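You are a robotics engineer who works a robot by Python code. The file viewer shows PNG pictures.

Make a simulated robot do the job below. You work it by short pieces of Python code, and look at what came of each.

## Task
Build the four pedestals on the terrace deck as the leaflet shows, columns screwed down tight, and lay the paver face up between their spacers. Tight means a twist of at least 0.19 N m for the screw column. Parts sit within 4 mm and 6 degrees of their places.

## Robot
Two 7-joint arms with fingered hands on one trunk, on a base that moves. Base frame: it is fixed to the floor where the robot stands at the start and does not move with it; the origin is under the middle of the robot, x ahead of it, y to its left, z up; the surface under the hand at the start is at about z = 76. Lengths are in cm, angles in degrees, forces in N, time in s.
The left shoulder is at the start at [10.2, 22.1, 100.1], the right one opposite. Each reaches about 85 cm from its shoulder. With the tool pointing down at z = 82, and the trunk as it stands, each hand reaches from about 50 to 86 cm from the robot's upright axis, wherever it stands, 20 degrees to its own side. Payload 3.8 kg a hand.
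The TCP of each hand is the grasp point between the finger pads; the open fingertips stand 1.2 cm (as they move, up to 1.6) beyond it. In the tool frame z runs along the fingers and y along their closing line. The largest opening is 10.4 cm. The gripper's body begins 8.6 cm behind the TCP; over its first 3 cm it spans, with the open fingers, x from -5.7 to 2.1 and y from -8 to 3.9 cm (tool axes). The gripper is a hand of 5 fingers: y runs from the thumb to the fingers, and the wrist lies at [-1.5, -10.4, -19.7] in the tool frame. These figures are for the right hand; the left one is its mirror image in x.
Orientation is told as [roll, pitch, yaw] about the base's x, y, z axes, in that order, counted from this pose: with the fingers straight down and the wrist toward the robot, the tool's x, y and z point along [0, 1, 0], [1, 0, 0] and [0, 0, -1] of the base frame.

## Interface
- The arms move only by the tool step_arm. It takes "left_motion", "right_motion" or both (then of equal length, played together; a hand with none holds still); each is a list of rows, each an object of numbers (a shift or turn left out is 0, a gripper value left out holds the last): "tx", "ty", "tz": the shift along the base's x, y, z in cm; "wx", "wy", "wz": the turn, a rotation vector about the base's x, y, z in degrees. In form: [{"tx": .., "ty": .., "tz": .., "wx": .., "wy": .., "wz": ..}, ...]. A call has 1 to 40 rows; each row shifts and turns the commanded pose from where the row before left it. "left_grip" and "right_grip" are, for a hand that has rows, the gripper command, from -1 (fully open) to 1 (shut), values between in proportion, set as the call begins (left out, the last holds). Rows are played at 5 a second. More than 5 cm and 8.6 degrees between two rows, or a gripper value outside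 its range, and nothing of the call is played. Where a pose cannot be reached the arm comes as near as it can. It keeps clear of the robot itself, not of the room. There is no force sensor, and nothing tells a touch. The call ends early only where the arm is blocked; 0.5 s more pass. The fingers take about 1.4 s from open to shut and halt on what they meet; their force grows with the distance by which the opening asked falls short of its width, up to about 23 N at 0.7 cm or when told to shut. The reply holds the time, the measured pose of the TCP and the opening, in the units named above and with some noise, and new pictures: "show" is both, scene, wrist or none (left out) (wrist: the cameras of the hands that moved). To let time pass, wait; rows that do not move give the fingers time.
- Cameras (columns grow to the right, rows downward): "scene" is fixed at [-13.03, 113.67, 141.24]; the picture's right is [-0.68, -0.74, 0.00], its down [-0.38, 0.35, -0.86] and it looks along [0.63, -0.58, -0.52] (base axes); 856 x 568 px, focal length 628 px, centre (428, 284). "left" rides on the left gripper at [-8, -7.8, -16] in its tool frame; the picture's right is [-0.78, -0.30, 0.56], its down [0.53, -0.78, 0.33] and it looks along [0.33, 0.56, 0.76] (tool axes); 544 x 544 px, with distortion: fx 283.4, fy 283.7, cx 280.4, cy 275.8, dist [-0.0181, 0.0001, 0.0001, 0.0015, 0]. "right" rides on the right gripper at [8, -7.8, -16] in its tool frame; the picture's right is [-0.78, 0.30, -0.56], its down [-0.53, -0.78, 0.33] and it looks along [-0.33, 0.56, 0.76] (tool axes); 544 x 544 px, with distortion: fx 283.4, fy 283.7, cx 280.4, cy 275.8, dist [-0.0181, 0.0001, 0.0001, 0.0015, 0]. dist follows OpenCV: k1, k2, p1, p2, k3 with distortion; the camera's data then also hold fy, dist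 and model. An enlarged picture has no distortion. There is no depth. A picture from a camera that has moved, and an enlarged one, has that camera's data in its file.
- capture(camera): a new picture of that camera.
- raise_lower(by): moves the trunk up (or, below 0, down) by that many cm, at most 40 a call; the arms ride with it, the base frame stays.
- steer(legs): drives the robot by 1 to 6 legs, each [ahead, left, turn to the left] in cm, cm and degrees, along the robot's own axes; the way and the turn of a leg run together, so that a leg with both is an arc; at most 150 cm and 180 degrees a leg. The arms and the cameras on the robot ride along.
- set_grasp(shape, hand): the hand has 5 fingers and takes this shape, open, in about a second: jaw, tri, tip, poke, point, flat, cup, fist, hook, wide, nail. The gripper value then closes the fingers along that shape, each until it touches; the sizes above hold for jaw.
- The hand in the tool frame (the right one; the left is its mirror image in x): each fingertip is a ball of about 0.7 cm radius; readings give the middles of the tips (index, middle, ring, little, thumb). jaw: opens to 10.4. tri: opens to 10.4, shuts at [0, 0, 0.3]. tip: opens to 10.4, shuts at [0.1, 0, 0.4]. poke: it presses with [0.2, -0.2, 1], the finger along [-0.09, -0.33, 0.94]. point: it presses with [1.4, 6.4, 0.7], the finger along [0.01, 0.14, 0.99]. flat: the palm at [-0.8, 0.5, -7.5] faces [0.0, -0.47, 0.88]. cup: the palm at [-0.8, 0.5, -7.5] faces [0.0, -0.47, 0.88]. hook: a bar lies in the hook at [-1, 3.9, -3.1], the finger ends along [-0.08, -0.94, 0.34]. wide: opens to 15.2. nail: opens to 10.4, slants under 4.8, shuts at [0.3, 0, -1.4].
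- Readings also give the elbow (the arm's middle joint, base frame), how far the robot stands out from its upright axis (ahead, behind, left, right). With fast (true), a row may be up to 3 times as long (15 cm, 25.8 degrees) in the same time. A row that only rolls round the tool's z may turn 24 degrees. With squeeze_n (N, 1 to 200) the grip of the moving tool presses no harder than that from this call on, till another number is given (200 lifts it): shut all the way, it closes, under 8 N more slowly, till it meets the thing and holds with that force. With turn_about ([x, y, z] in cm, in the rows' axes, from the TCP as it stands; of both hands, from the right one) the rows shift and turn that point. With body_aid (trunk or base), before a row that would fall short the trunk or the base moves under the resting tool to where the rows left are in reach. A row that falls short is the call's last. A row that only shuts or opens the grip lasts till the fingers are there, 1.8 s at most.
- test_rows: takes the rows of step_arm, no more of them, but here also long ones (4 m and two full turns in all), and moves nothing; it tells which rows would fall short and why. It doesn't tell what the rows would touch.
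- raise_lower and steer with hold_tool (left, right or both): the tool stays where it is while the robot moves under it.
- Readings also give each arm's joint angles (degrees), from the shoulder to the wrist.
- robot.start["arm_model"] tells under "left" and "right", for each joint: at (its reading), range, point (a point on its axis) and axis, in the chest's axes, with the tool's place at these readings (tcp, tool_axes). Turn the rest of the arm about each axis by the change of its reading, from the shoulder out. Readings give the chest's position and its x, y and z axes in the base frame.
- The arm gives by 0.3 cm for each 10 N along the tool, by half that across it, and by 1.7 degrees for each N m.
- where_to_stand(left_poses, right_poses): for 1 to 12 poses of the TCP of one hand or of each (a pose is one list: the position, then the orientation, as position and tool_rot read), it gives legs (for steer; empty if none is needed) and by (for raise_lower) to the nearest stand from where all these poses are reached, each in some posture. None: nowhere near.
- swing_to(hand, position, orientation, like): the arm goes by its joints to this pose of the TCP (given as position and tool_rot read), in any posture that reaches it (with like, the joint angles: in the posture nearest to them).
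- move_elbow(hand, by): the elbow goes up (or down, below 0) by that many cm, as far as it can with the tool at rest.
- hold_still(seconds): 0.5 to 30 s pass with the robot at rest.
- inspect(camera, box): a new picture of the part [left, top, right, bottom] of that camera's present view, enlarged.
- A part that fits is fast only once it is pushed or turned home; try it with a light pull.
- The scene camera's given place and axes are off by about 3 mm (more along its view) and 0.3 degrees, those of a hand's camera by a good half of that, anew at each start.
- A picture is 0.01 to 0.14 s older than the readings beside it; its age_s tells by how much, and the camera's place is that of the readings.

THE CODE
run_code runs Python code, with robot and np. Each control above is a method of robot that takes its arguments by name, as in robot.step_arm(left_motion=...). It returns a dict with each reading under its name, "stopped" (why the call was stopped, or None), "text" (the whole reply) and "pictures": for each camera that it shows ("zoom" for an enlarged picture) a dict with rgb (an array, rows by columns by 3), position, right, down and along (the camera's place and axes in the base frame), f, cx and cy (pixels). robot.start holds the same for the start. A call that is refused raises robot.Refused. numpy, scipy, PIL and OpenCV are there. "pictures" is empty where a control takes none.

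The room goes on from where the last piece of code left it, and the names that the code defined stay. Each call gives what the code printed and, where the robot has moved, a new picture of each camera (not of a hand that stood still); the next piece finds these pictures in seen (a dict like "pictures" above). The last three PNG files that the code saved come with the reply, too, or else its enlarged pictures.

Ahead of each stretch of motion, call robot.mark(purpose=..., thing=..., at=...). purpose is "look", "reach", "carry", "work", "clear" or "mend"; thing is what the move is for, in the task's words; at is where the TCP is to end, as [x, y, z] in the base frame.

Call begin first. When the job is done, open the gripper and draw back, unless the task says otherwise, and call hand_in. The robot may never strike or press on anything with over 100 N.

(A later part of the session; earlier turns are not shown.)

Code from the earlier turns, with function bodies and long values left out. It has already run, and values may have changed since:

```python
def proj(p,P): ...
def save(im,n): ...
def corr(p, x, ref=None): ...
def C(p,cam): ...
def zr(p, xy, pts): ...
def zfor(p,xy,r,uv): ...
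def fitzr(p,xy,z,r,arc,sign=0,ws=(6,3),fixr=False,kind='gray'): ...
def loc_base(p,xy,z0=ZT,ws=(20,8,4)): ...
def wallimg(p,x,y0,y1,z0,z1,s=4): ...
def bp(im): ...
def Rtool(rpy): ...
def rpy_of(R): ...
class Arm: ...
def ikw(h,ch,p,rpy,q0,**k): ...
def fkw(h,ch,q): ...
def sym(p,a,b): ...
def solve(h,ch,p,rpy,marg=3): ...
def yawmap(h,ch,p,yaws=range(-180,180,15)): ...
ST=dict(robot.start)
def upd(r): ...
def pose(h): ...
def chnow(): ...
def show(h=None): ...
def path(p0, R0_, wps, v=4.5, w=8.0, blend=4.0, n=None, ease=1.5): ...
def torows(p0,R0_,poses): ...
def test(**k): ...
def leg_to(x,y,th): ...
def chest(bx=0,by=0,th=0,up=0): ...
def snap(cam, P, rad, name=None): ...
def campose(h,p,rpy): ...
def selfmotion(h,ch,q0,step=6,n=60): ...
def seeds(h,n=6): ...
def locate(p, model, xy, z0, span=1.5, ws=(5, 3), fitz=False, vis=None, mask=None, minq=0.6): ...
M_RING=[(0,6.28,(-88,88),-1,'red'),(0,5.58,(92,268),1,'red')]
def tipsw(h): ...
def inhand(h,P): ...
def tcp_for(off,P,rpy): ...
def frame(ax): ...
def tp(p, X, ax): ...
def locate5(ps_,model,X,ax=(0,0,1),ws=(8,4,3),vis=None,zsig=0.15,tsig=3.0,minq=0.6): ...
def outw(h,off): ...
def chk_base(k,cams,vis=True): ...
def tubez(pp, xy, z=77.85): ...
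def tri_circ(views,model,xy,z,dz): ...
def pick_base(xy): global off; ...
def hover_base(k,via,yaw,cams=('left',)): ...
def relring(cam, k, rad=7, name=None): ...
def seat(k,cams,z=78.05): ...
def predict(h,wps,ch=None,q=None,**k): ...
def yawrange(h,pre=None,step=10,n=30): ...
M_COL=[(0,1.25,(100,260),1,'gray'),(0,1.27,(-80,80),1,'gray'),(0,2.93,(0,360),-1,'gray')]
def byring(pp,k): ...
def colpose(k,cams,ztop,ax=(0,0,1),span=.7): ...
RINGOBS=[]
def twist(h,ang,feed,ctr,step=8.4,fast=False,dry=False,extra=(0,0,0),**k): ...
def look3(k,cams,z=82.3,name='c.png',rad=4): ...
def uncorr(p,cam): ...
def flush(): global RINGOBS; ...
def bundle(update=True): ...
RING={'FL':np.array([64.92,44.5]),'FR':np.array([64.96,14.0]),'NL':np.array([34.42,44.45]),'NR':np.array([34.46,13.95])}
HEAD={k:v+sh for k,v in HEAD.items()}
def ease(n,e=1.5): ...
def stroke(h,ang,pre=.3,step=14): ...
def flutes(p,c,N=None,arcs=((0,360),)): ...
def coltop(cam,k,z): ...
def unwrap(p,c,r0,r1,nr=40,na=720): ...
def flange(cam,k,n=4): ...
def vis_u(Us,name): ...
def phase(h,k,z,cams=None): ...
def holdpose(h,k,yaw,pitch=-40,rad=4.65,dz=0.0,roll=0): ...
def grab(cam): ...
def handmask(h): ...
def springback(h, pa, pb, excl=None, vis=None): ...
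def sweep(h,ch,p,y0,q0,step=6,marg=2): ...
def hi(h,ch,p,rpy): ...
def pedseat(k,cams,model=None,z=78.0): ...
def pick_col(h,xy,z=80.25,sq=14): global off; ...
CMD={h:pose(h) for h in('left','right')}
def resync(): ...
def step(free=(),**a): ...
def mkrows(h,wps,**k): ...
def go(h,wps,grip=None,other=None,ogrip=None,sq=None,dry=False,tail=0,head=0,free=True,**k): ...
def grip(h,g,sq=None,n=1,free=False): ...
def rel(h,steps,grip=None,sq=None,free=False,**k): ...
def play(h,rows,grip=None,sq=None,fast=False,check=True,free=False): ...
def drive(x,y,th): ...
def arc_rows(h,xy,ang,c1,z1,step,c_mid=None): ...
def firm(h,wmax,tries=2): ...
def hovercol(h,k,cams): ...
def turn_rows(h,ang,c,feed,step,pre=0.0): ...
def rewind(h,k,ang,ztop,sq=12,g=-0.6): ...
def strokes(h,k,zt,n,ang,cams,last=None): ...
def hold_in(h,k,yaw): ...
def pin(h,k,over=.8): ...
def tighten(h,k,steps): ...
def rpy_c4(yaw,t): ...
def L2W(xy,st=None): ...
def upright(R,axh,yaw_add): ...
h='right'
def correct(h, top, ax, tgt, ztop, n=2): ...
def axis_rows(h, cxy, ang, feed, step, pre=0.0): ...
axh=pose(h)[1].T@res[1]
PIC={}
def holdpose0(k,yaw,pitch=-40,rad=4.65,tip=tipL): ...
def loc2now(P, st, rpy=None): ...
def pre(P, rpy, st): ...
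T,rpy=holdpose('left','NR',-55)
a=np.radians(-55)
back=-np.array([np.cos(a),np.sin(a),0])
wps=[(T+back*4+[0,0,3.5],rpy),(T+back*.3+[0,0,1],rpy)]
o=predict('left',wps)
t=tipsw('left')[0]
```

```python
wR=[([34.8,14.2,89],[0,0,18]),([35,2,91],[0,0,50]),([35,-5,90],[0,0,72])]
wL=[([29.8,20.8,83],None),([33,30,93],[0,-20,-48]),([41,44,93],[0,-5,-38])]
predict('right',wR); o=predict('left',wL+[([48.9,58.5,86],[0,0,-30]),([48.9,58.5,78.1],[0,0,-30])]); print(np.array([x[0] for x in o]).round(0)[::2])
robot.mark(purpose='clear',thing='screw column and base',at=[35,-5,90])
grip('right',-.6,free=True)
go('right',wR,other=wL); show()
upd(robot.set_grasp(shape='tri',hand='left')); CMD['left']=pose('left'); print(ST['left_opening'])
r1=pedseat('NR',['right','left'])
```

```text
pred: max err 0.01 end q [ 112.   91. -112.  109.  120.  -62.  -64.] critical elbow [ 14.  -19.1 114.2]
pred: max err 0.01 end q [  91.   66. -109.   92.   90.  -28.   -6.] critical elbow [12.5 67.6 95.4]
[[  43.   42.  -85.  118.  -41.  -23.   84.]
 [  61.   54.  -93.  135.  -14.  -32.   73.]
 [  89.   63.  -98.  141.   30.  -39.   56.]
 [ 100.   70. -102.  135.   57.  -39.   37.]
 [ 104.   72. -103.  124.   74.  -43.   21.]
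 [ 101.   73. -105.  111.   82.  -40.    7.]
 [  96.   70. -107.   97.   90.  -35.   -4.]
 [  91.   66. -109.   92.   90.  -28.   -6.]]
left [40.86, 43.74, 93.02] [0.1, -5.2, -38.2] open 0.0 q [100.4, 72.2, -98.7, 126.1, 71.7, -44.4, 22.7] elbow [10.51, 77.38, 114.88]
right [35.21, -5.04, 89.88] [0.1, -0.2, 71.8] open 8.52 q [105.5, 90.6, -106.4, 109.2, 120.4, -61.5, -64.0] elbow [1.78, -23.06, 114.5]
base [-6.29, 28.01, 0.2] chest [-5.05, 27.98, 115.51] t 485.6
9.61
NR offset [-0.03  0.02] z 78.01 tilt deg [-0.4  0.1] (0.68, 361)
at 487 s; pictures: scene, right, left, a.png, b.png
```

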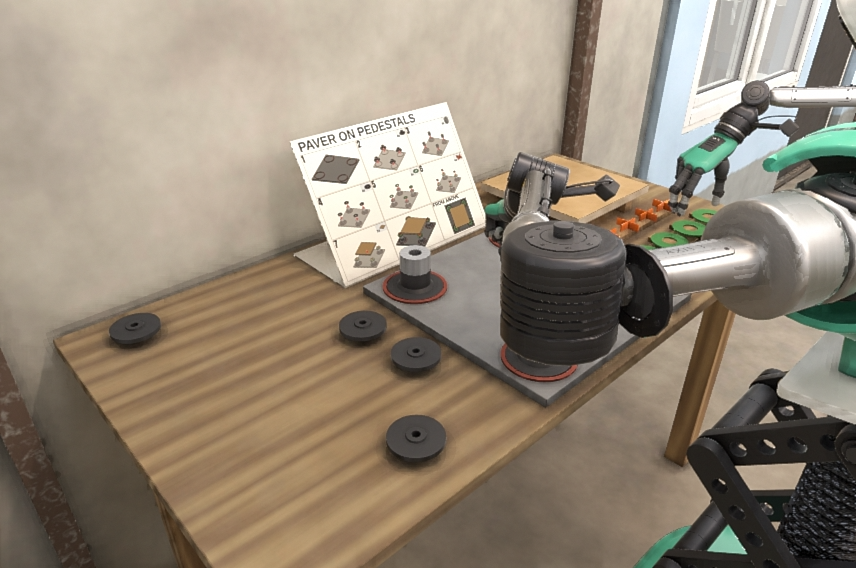

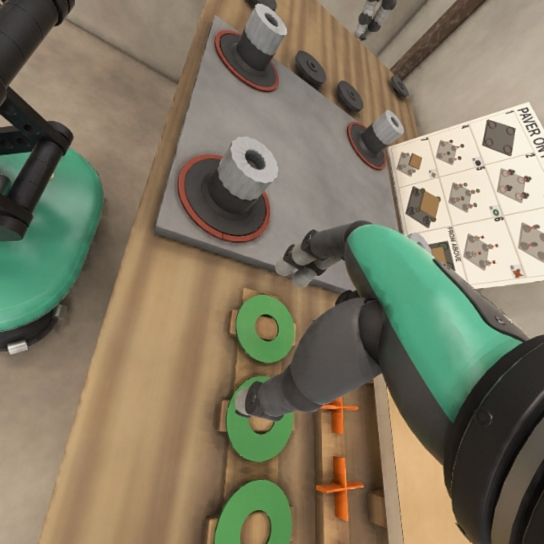

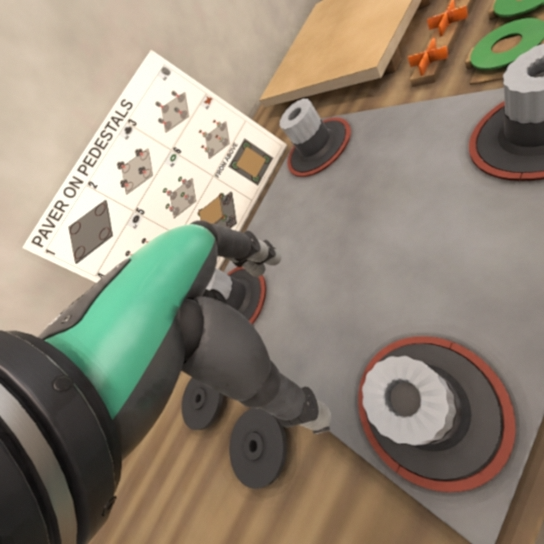

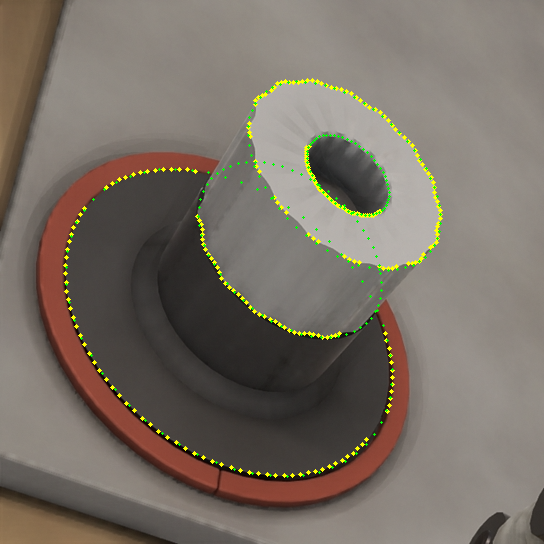

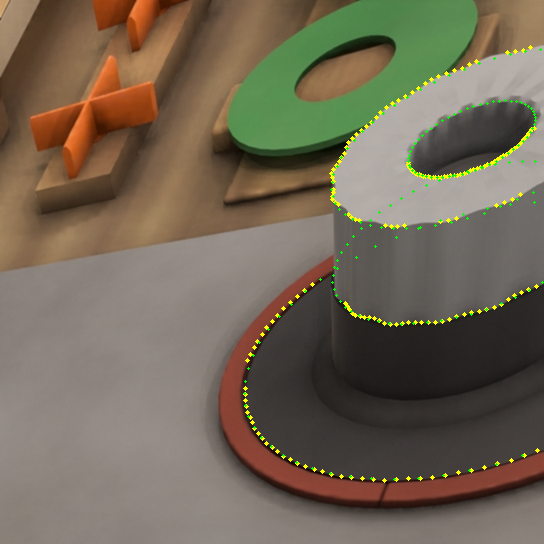

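```python
M_HEAD=[(0,4.19,(-80,80),0,'gray'),(-0.8,4.19,(105,255),0,'gray'),(0.23,0.68,(100,260),1,'gray')]
for n in ['H1','H2','H3','H4']:
    out=[]
    for c in (['scene','left'] if n in('H2',) else ['scene']):
        out.append(locate(snap(c,[*HEAD[n],78],6),M_HEAD,HEAD[n],78.14,span=1.5,vis=('a.png' if c=='left' else None)))
    print(n,HEAD[n],out)
print('NL',locate(snap('left',[*RING['NL'],83],8),M_COL,RING['NL'],85.37,span=.5),locate(snap('left',[*RING['NL'],80],9),M_RING,RING['NL'],78.27,span=.5))
r=robot.inspect(camera='scene',box=[325,185,395,232]); save(r['pictures']['zoom']['rgb'],'b.png')
r=robot.inspect(camera='right',box=[400,120,544,280]); save(r['pictures']['zoom']['rgb'],'c.png')
```

```text
H1 [34.7  71.27] [(array([34.69, 71.27, 78.14]), 0.28, 134)]
H2 [48.94 58.53] [(array([48.93, 58.53, 78.14]), 0.49, 136), (array([48.87, 58.49, 78.14]), 0.47, 118)]
H3 [61.47 59.91] [(array([61.46, 59.93, 78.14]), 0.28, 140)]
H4 [87.99 89.75] [(array([87.94, 89.79, 78.14]), 0.41, 143)]
NL (array([34.49, 44.43, 85.37]), 0.89, 145) (array([34.35, 44.41, 78.27]), 0.25, 117)
at 487 s; pictures: a.png, b.png, c.png
```

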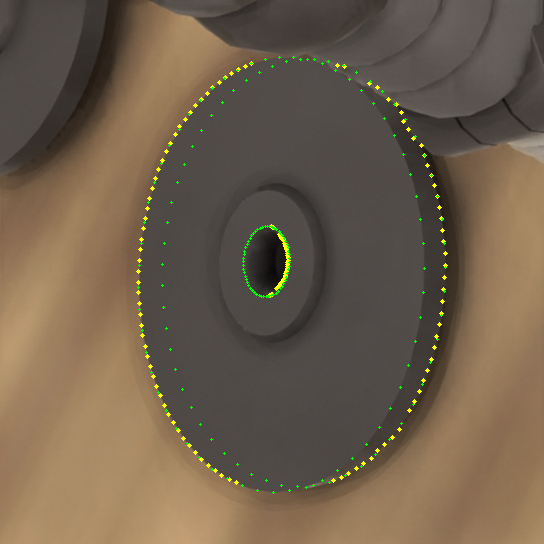

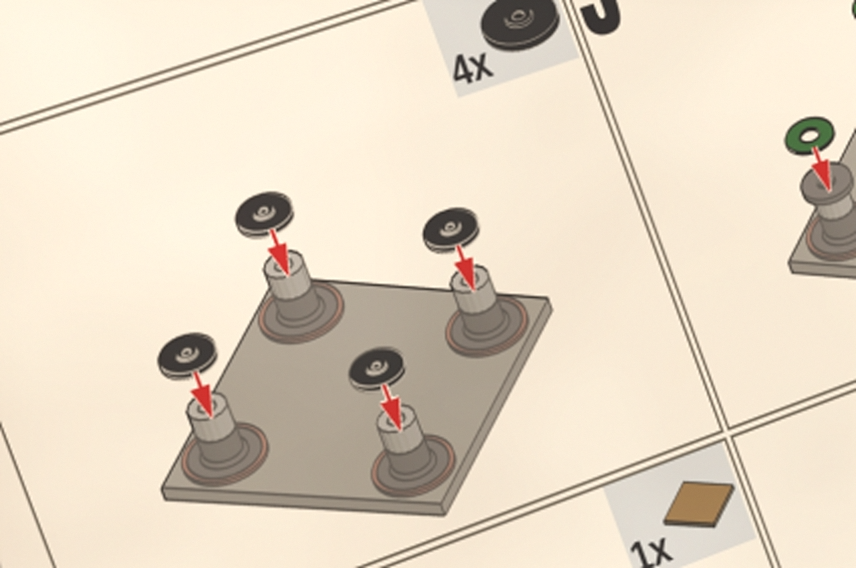

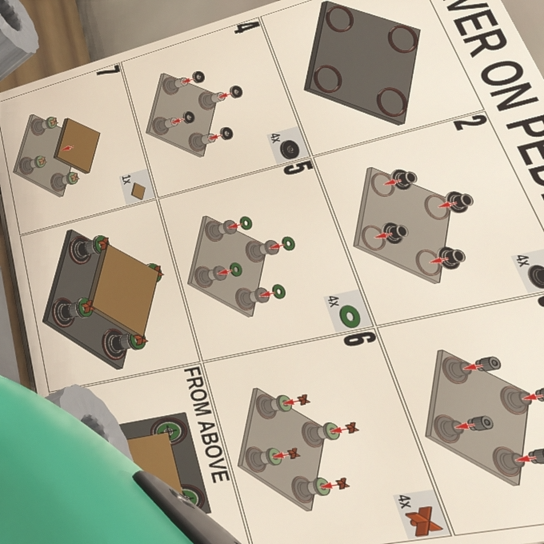

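```python
h='left'
HEAD['H2']=np.array([48.91,58.52])
T=tcp_for(np.array([0,-.05,0]),[*HEAD['H2'],78.1],[0,0,-30])
robot.mark(purpose='reach',thing='head',at=T.round(1).tolist())
go(h,[(T+[-1.5,-3,11],[0,0,-32]),(T+[0,0,5],[0,0,-30]),(T+[0,0,1.5],None)],grip=-1,blend=4); show(h); print(ST['left_fingertips'])
p=snap('left',[*HEAD['H2'],78],8); g=locate(p,M_HEAD,HEAD['H2'],78.14,span=.8,vis='a.png'); print(g,inhand(h,g[0]))
p=snap('scene',[*HEAD['H2'],79],8,'b.png')
```

```text
left [49.02, 58.71, 79.77] [-0.1, 0.1, -30.0] open 10.06 q [92.2, 67.5, -107.7, 93.1, 90.3, -30.4, -6.1] elbow [12.63, 76.13, 112.49]
base [-6.29, 28.01, 0.2] chest [-4.94, 28.14, 115.27] t 488.7
[[-0.92, 5.83, 0.28], [0.91, 5.83, 0.38], [2.51, -0.68, -5.52], [3.65, -0.75, -6.13], [-0.02, -6.08, 0.22]]
(array([49.07, 58.55, 78.14]), 0.59, 118) [-0.11  0.12  1.63]
at 489 s; pictures: scene, left, a.png, b.png
```

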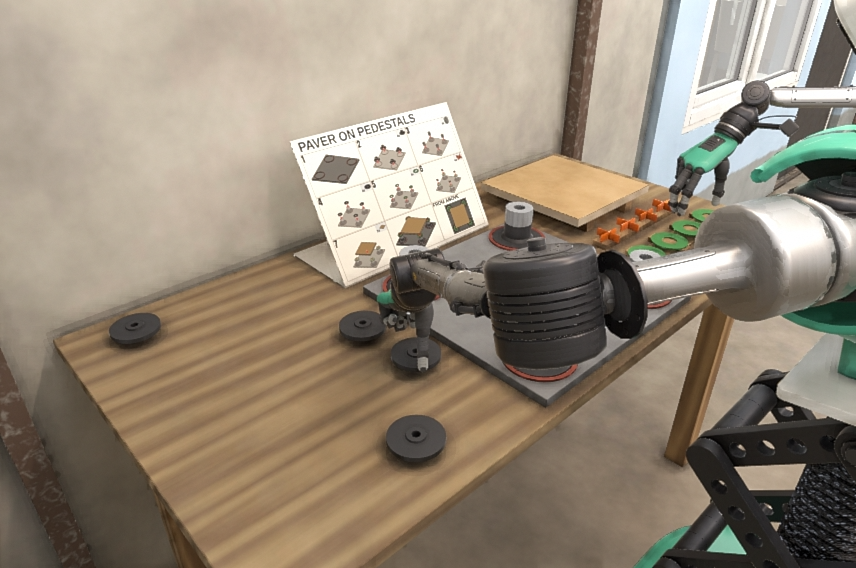

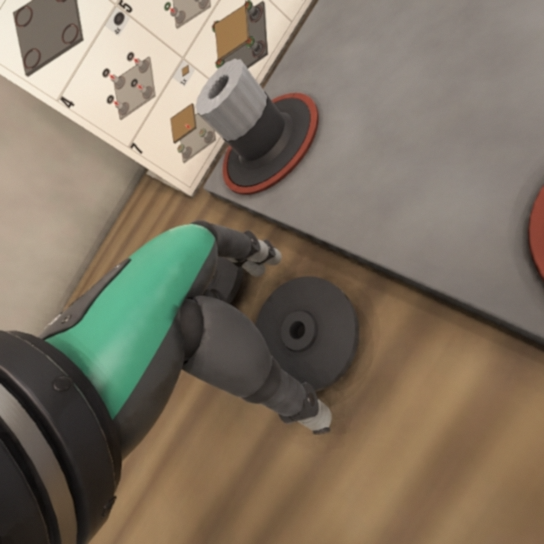

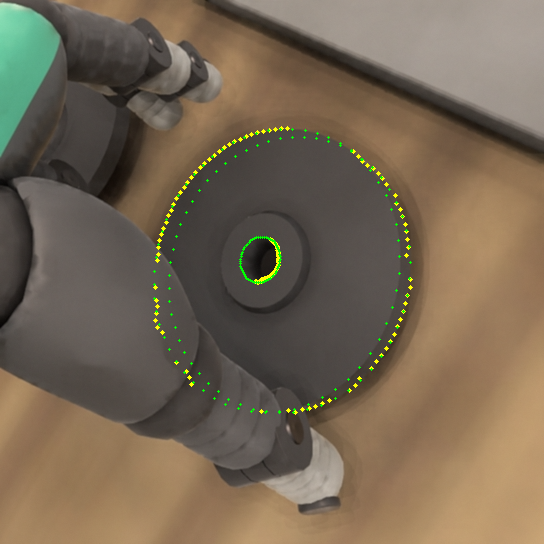

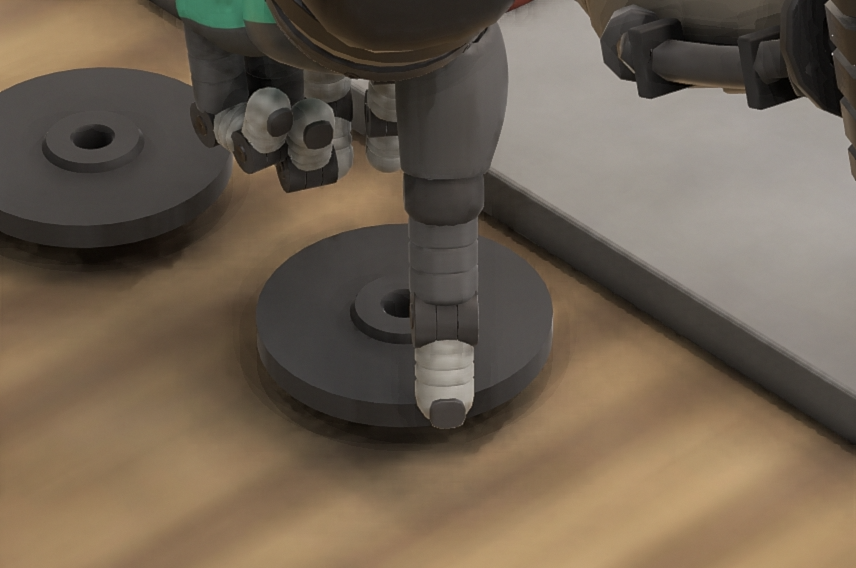

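```python
d=g[0][:2]-outw(h,np.array([0,-.1,0]))[:2]; dz=78.15-pose(h)[0][2]
rel(h,[(d[0]*.7,d[1]*.7,dz*.6),(d[0]*.3,d[1]*.3,dz*.4)])
grip(h,1,sq=10); firm(h,8.6); show(h); print(ST['left_fingertips'])
V=[snap('left',[*HEAD['H2'],78],7),snap('scene',[*HEAD['H2'],78.5],7)]
r_=locate5(V,M_HEAD,g[0],vis='a.png',zsig=.3,tsig=5); locate5(V[::-1],M_HEAD,r_[0],ax=r_[1],vis='b.png',ws=(3,)); print(r_,np.degrees(r_[1][:2]),inhand(h,r_[0]))
```

```text
left [49.07, 58.34, 78.07] [-0.1, 0.1, -30.0] open 8.13 q [90.1, 66.0, -107.9, 91.7, 89.5, -28.3, -5.6] elbow [13.05, 75.69, 111.55]
base [-6.28, 28.01, 0.2] chest [-4.92, 28.15, 115.25] t 490.8
[[-0.88, 4.42, 0.42], [0.89, 4.04, 0.37], [2.51, -0.68, -5.52], [3.65, -0.75, -6.13], [-0.11, -5.52, 0.3]]
(array([48.99, 58.54, 78.08]), array([0.06, 0.05, 1.  ]), 0.94, 116) [3.63 3.05] [ 0.14 -0.17 -0.01]
at 491 s; pictures: scene, left, a.png, b.png
```

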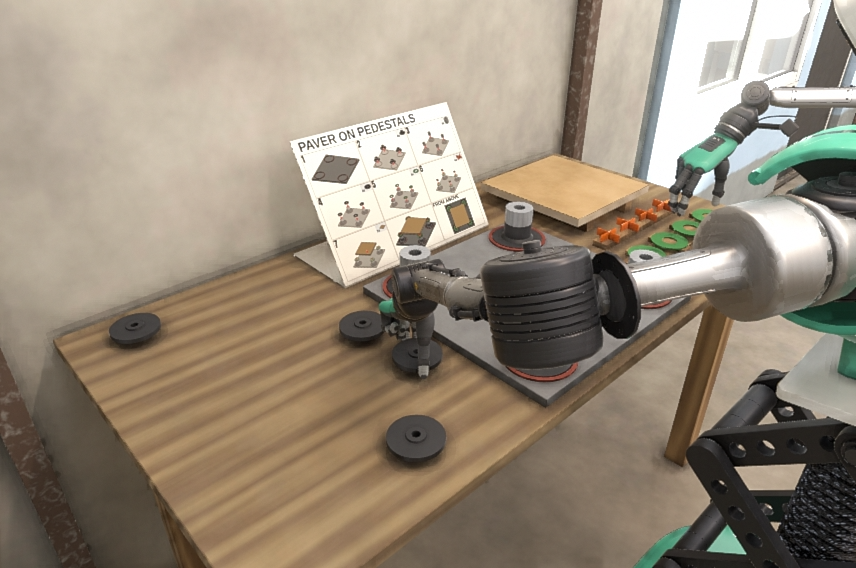

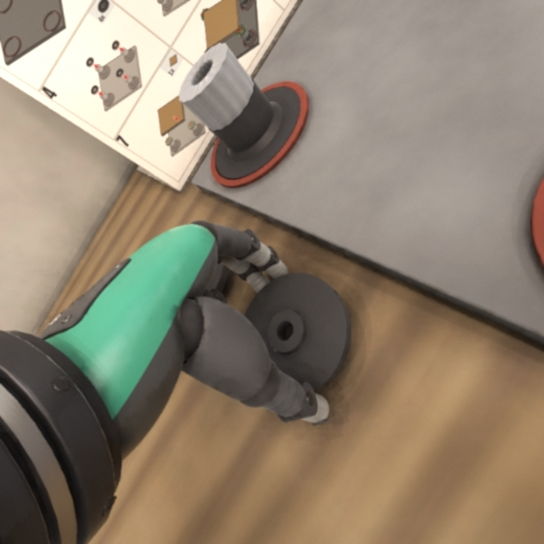

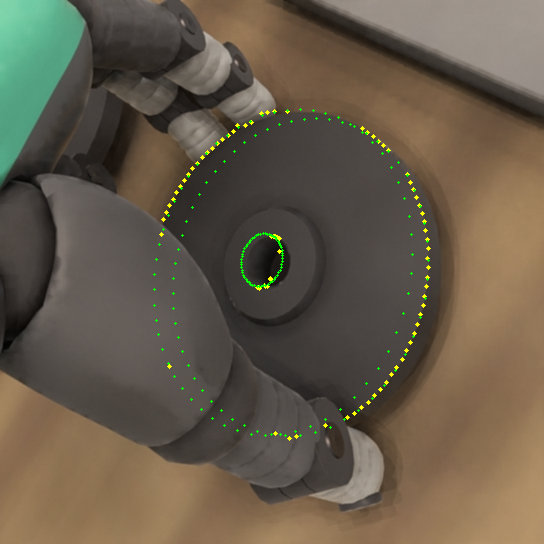

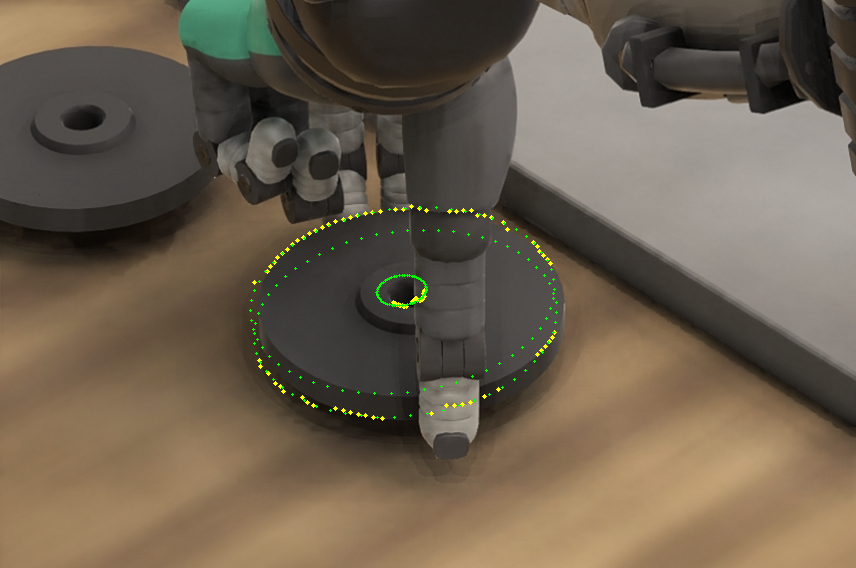

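```python
M_HEAD2=[(0,4.19,(-80,80),0,'gray'),(-0.8,4.19,(105,255),0,'gray'),(0.23,0.68,(100,260),1,'gray'),(0.23,0.68,(-70,70),1,'gray'),(0,4.19,(115,245),-1,'gray')]
def headfit(V,X,model=M_HEAD2,span=.8,zsig=.3,tsig=5,ax=(0,0,1),vis=True):
    b=locate(V[0],model[:3],X,X[2],span=span)[0]
    r=locate5(V,model,b,ax=ax,vis='a.png' if vis else None,zsig=zsig,tsig=tsig,ws=(7,4,3))
    if len(V)>1 and vis: locate5(V[::-1],model,r[0],ax=r[1],vis='b.png',ws=(3,))
    return r
r_=headfit(V,g[0]); print(r_,np.degrees(r_[1][:2]),inhand(h,r_[0]))
```

```text
(array([48.72, 58.49, 78.14]), array([-0.,  0.,  1.]), 0.52, 290) [-0.2   0.28] [-0.05 -0.38 -0.07]
at 491 s; pictures: a.png, b.png
```

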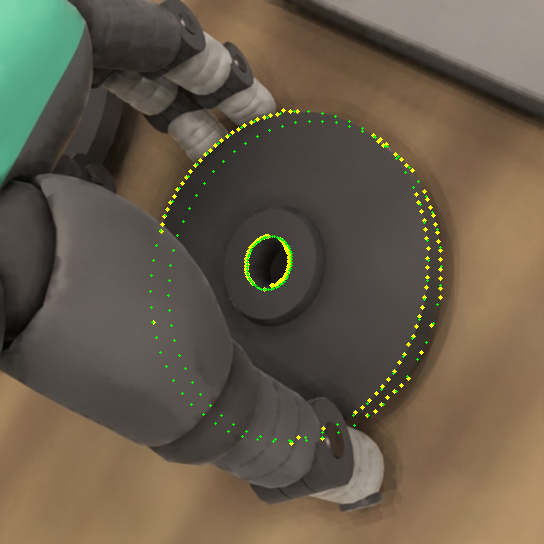

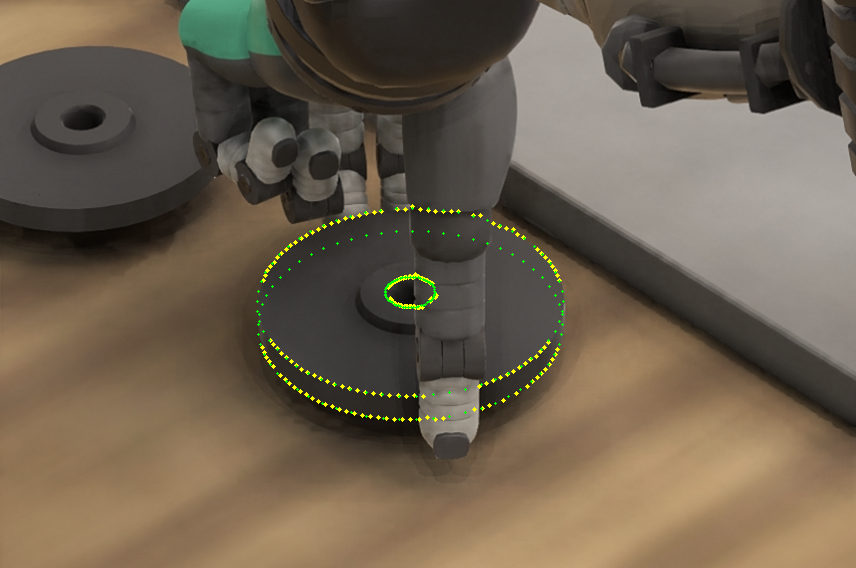

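```python
off=inhand(h,r_[0])
def ringviews(k,cams,P,rad=8):
    V=[]
    for c in cams:
        p=snap(c,P,rad); g=locate(p,M_RING,RING[k],78.27,span=.6); q=dict(p); q['position']=p['position']+np.r_[RING[k]-g[0][:2],0]; V.append(q)
        RINGOBS.append((c,k,p,proj(p,g[0])[0],g[2])); print(c,'ring',(g[0][:2]-RING[k]).round(2),g[1:])
    return V
PED={'NR':RING['NR']+[-.03,.02],'NL':RING['NL']+[.13,.02],'FL':RING['FL']+[-.06,-.06],'FR':RING['FR']+[0,-.05]}
T=tcp_for(off,[*PED['NR'],87.8],[0,0,-45])
robot.mark(purpose='carry',thing='head, to the near right column',at=T.round(1).tolist())
p0=pose(h)[0]
go(h,[(p0+[0,0,4],None),(p0+[-1,-6,12],None),(T+[1.5,5,3.2],[0,0,-43]),(T+[0,0,1.5],[0,0,-45]),(T,None)],blend=4); show(h)
X=outw(h,off); V=ringviews('NR',['left','right'],X-[0,0,4],9)
r_=headfit(V,X,zsig=.5); print(r_,np.degrees(r_[1][:2]),inhand(h,r_[0]),'err',r_[0][:2]-PED['NR'])
```

```text
left [34.56, 13.79, 87.71] [-0.1, 0.3, -44.8] open 7.9 q [95.9, 14.1, -100.7, 108.0, 52.3, -58.6, 61.6] elbow [27.95, 54.44, 113.25]
base [-6.29, 28.01, 0.2] chest [-4.95, 28.12, 115.42] t 494.0
left ring [0.12 0.02] (0.22, 67)
right ring [0.09 0.06] (0.27, 92)
(array([34.28, 13.88, 87.5 ]), array([-0.07, -0.09,  0.99]), 0.5, 349) [-4.   -4.87] [-0.13 -0.26  0.21] err [-0.15 -0.09]
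at 494 s; pictures: scene, left, a.png, b.png
```

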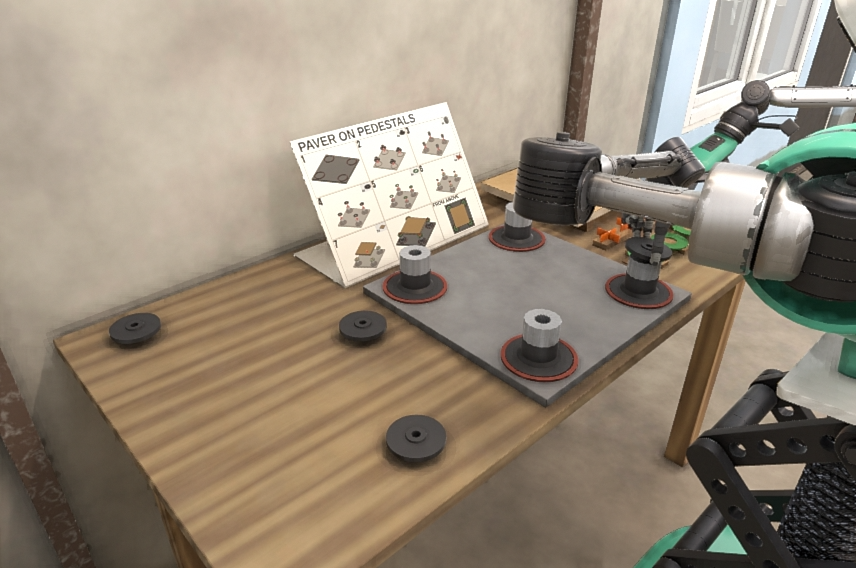

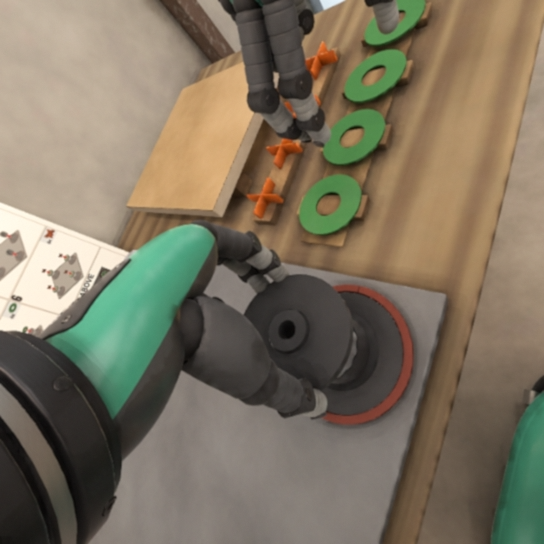

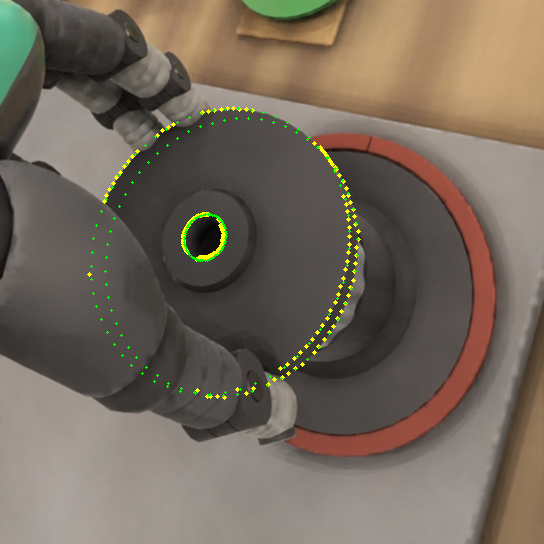

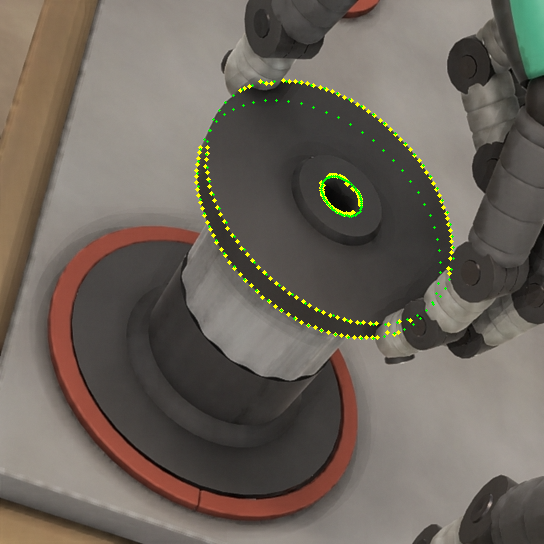

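```python
correct(h,r_[0],r_[1],PED['NR'],87.5); show(h)
V=ringviews('NR',['left','right'],[*PED['NR'],83.5],9)
r_=headfit(V,np.r_[PED['NR'],87.5],zsig=.5); print(r_,np.degrees(r_[1][:2]),inhand(h,r_[0]),'err',r_[0][:2]-PED['NR'])
snap('scene',[*PED['NR'],85],6,'c.png');
```

```text
corr [ 0.16  0.11 -0.01] [-4.9  4.   0. ]
left [34.7, 13.66, 87.57] [-6.4, -0.7, -44.7] open 7.9 q [94.3, 17.5, -100.2, 107.9, 54.5, -52.4, 60.7] elbow [27.57, 56.48, 112.72]
base [-6.28, 28.01, 0.2] chest [-4.84, 27.95, 115.56] t 495.5
left ring [0.03 0.05] (0.23, 65)
right ring [0.09 0.04] (0.27, 86)
(array([34.33, 13.86, 87.46]), array([0.01, 0.  , 1.  ]), 0.49, 379) [0.3  0.06] [-0.11 -0.4   0.12] err [-0.1  -0.11]
at 496 s; pictures: scene, left, a.png, b.png, c.png
```

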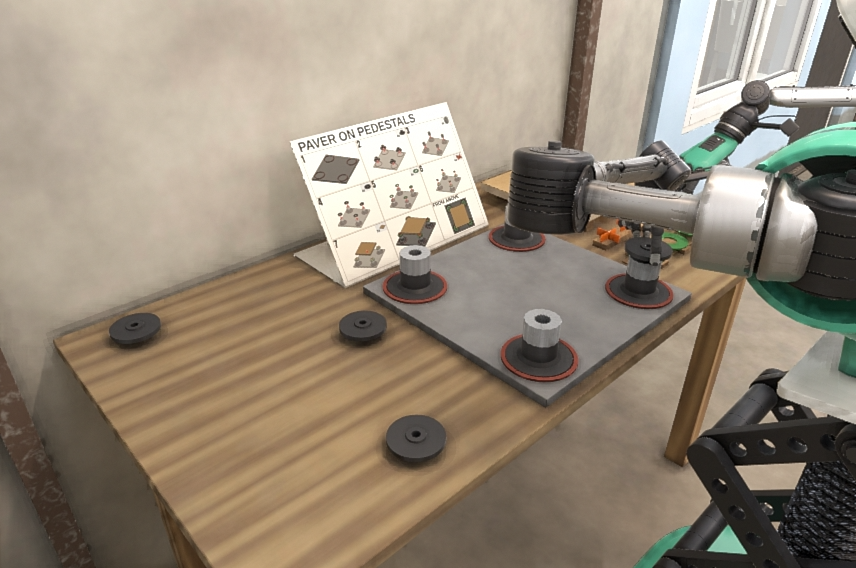

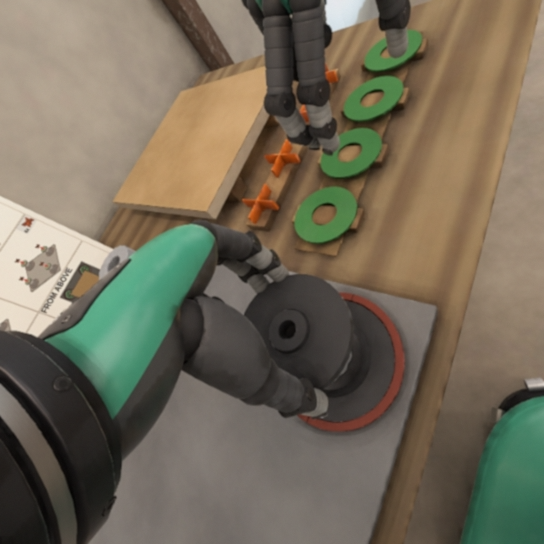

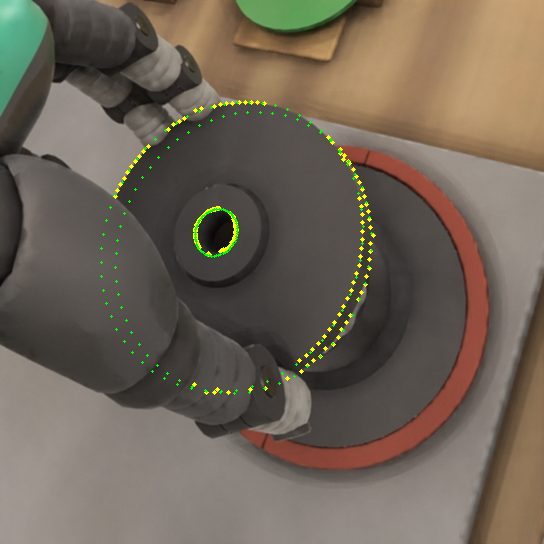

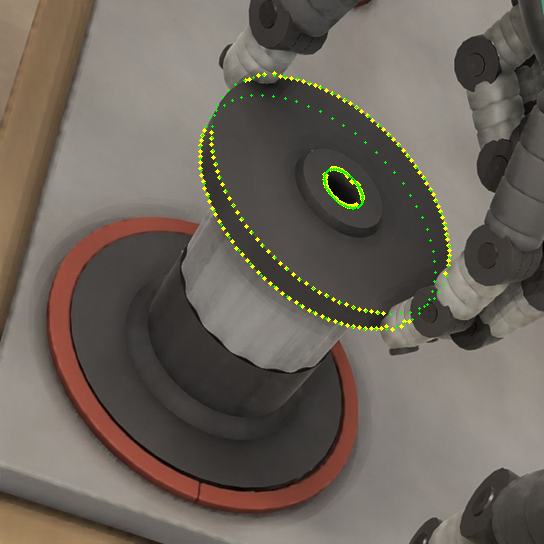

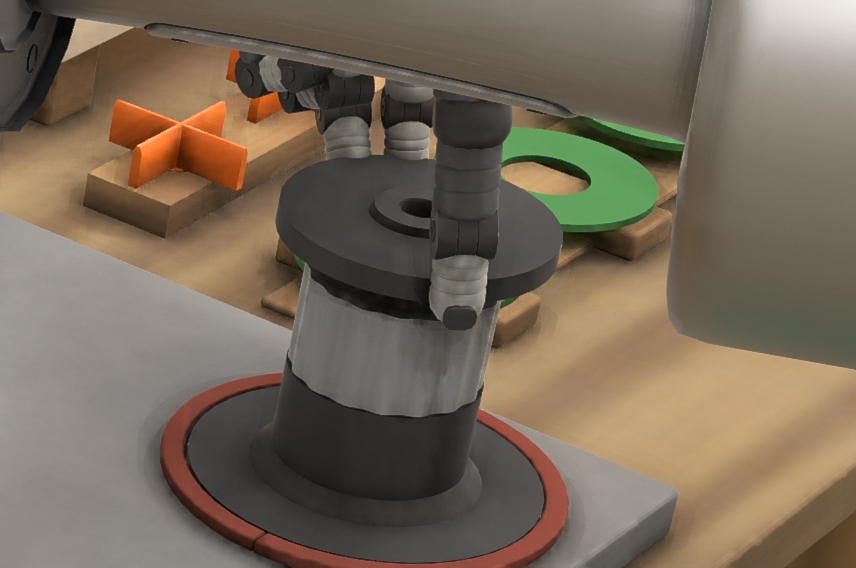

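```python
rel(h,[(.1,.11,-.1),(0,0,-.3),(0,0,-.35)]); show(h)
V=ringviews('NR',['left','right'],[*PED['NR'],83],9)
r_=headfit(V,np.r_[PED['NR'],86.75],zsig=.5); print(r_,np.degrees(r_[1][:2]),inhand(h,r_[0]),'err',r_[0][:2]-PED['NR'])
```

```text
left [34.73, 13.87, 86.8] [-6.5, -0.6, -44.7] open 7.9 q [93.5, 17.7, -100.7, 107.7, 53.6, -51.8, 60.6] elbow [27.72, 56.19, 112.39]
base [-6.28, 28.01, 0.2] chest [-4.84, 27.95, 115.56] t 496.5
left ring [-0.11 -0.04] (0.22, 61)
right ring [0.09 0.05] (0.3, 90)
(array([34.44, 14.01, 86.76]), array([-0.,  0.,  1.]), 0.53, 337) [-0.13  0.13] [-0.1  -0.31  0.05] err [0.01 0.04]
at 497 s; pictures: scene, left, a.png, b.png
```

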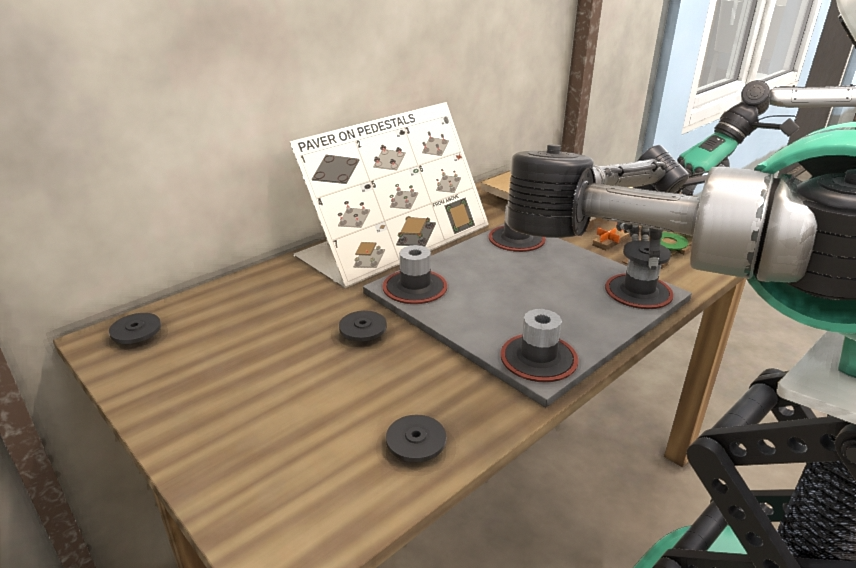

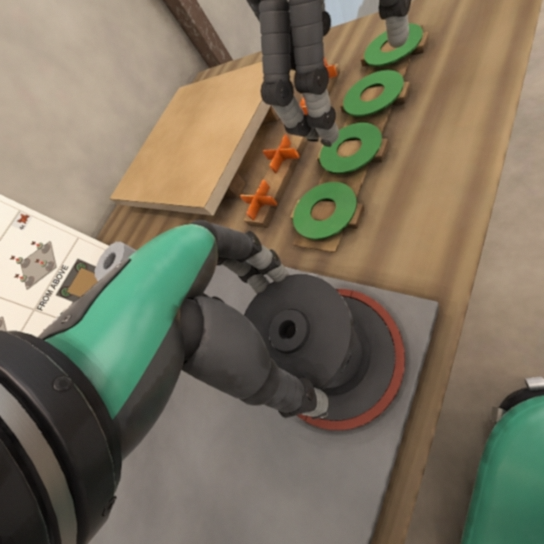

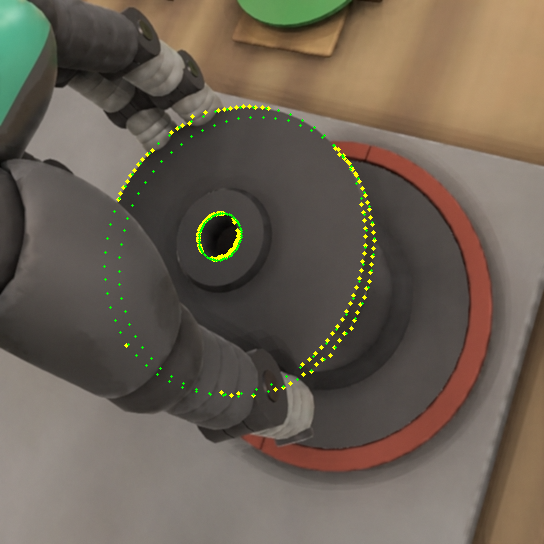

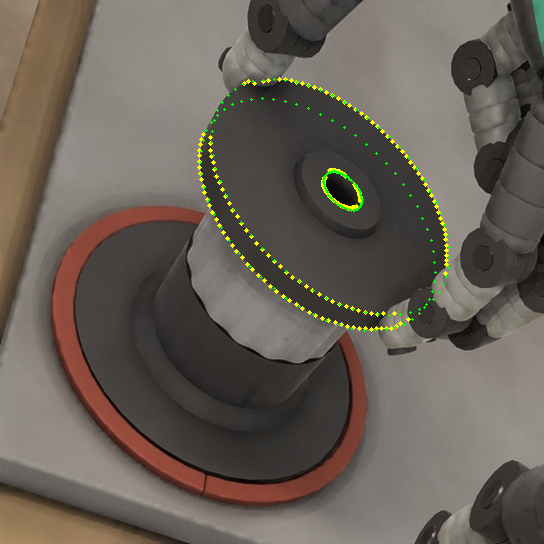

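```python
robot.mark(purpose='work',thing='head, pushing it home',at=[34.7,13.9,86.0])
rel(h,[(0,0,-.4),(0,0,-.35),(0,0,-.3)]); show(h); print(CMD[h][0],ST['left_fingertips'])
V=ringviews('NR',['left','right','scene'],[*PED['NR'],83],9)
r_=headfit(V,np.r_[PED['NR'],86.2],zsig=.5); print(r_,np.degrees(r_[1][:2]),inhand(h,r_[0]),'err',r_[0][:2]-PED['NR'])
snap('scene',[*PED['NR'],85],6,'c.png');
```

```text
left [34.83, 13.88, 86.04] [-6.5, -0.8, -44.7] open 7.91 q [92.6, 17.6, -101.1, 107.2, 52.4, -51.4, 60.8] elbow [27.12, 56.31, 111.74]
base [-6.29, 28.01, 0.2] chest [-5.07, 28.03, 115.67] t 497.4
[34.94 13.97 85.91] [[-0.95, 3.98, 0.46], [0.89, 3.91, 0.39], [2.53, -0.5, -6.5], [3.72, -0.58, -7.07], [-0.05, -5.23, 0.3]]
left ring [ 0.18 -0.05] (0.23, 62)
right ring [ 0.09 -0.04] (0.26, 76)
scene ring [ 0.05 -0.05] (0.25, 98)
(array([34.41, 14.03, 86.23]), array([-0.  ,  0.01,  1.  ]), 0.49, 531) [-0.06  0.32] [-0.2  -0.4  -0.18] err [-0.02  0.06]
at 497 s; pictures: scene, left, a.png, b.png, c.png
```

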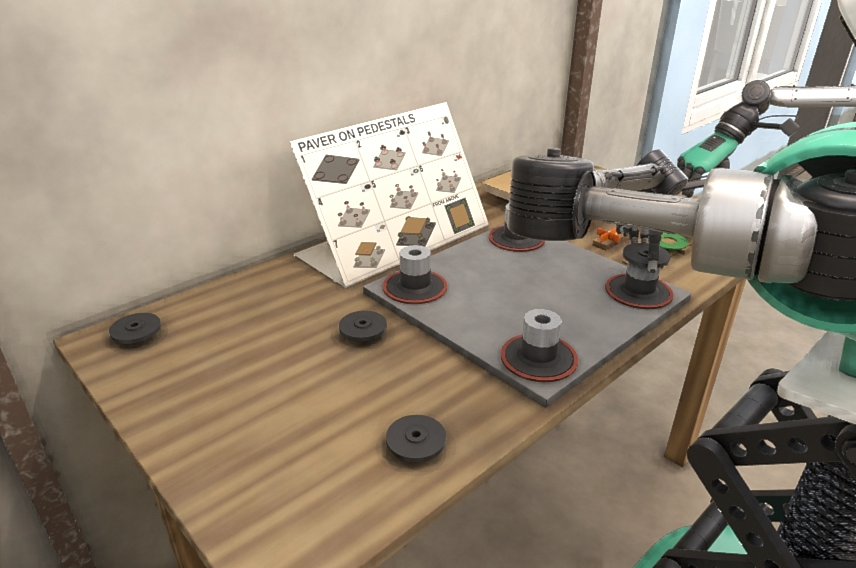

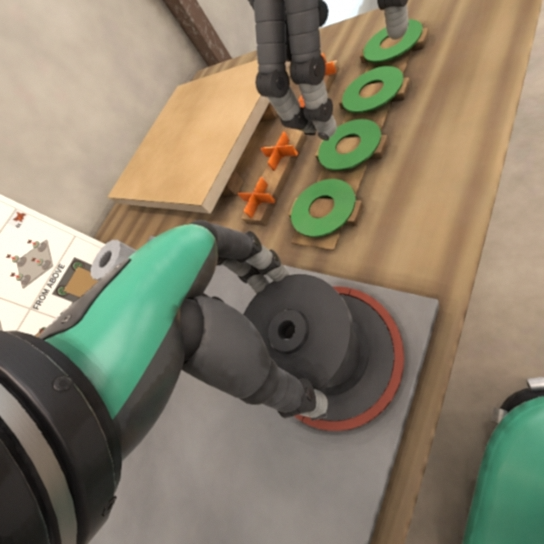

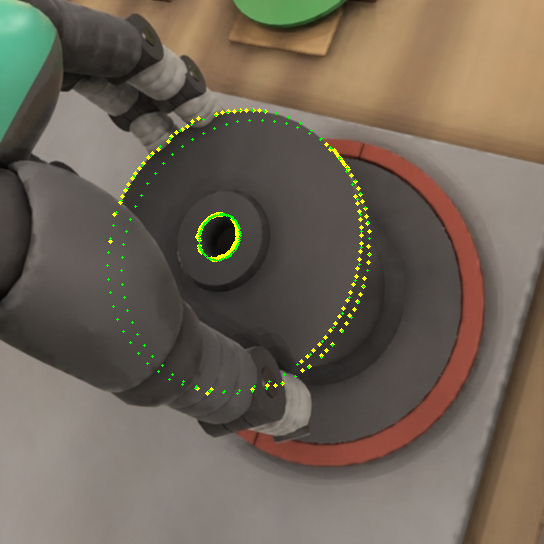

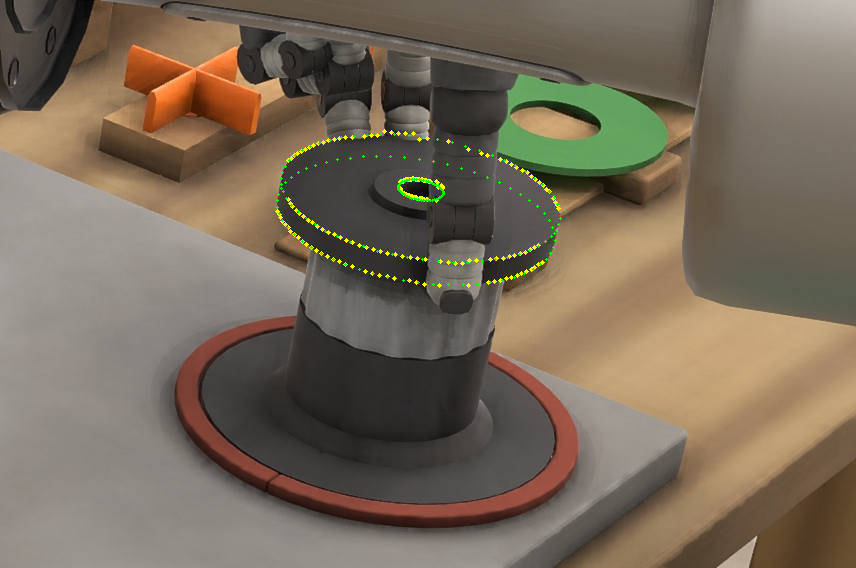

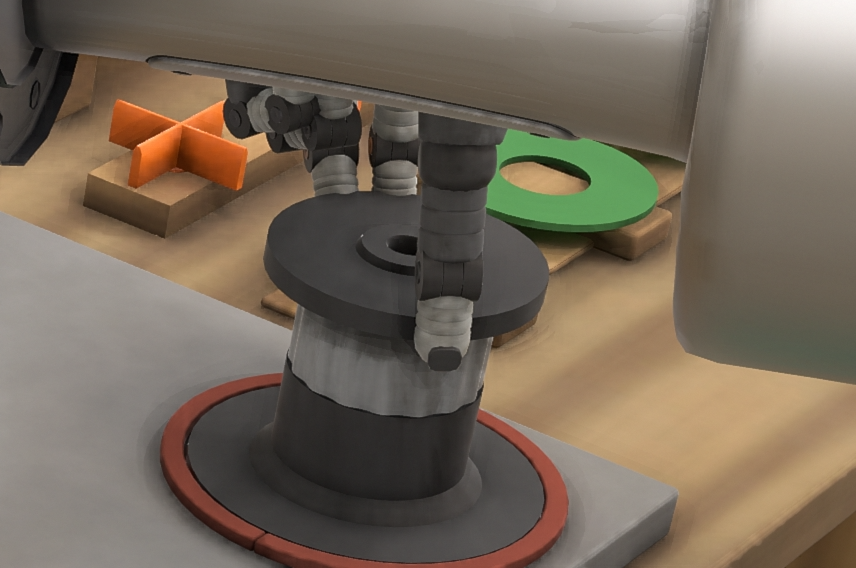

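```python
HOFF=np.array([-.03,-.3,0])
def reach_head(h,n,yaw,via=(),**k):
    T=tcp_for(HOFF,[*HEAD[n],77.95],[0,0,yaw])
    robot.mark(purpose='reach',thing='head',at=T.round(1).tolist())
    wps=list(via)+[(T+[0,0,6],[0,0,yaw]),(T+[0,0,1.8],None)]; predict(h,wps)
    go(h,wps,blend=4,**k); show(h)
    g=locate(snap(h,[*HEAD[n],78],8),M_HEAD,HEAD[n],78.14,span=1.2); o=inhand(h,g[0]); print(g,o); return g
def take_head(h,g,sq=10):
    global off,axh
    d=g[0][:2]-outw(h,HOFF)[:2]; dz=77.95-pose(h)[0][2]
    rel(h,[(d[0]*.7,d[1]*.7,dz*.6),(d[0]*.3,d[1]*.3,dz*.4)])
    grip(h,1,sq=sq); firm(h,8.1,tries=1); show(h); print(ST[h+'_fingertips'])
    r=headfit([snap(h,[*g[0][:2],78],7)],g[0],zsig=.03,tsig=1); off=inhand(h,r[0]); axh=pose(h)[1].T@r[1]; print(r,np.degrees(r[1][:2]),off)
robot.mark(purpose='clear',thing='head',at=[34.8,14,91])
grip(h,-1,free=True); print(ST['left_opening'])
p0=pose(h)[0]
g=reach_head(h,'H1',-10,via=[(p0+[0,0,5.5],[0,0,-43]),([36,45,92],[0,0,-25]),([35,66,89],[0,0,-12])])
```

```text
9.71
pred: max err 0.00 end q [  98.  101. -117.  114.   72.  -28.    9.] critical elbow [ 27.6  55.9 112.7]
left [34.95, 71.31, 79.63] [-0.2, 0.3, -10.0] open 9.71 q [94.1, 101.6, -113.3, 114.1, 73.3, -28.4, 8.9] elbow [-4.34, 79.31, 113.98]
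base [-6.29, 28.01, 0.2] chest [-5.02, 27.99, 115.24] t 506.5
(array([34.67, 71.27, 78.14]), 0.61, 107) [-0.08 -0.26  1.49]
at 507 s; pictures: scene, left, 1346_zoom.png
```

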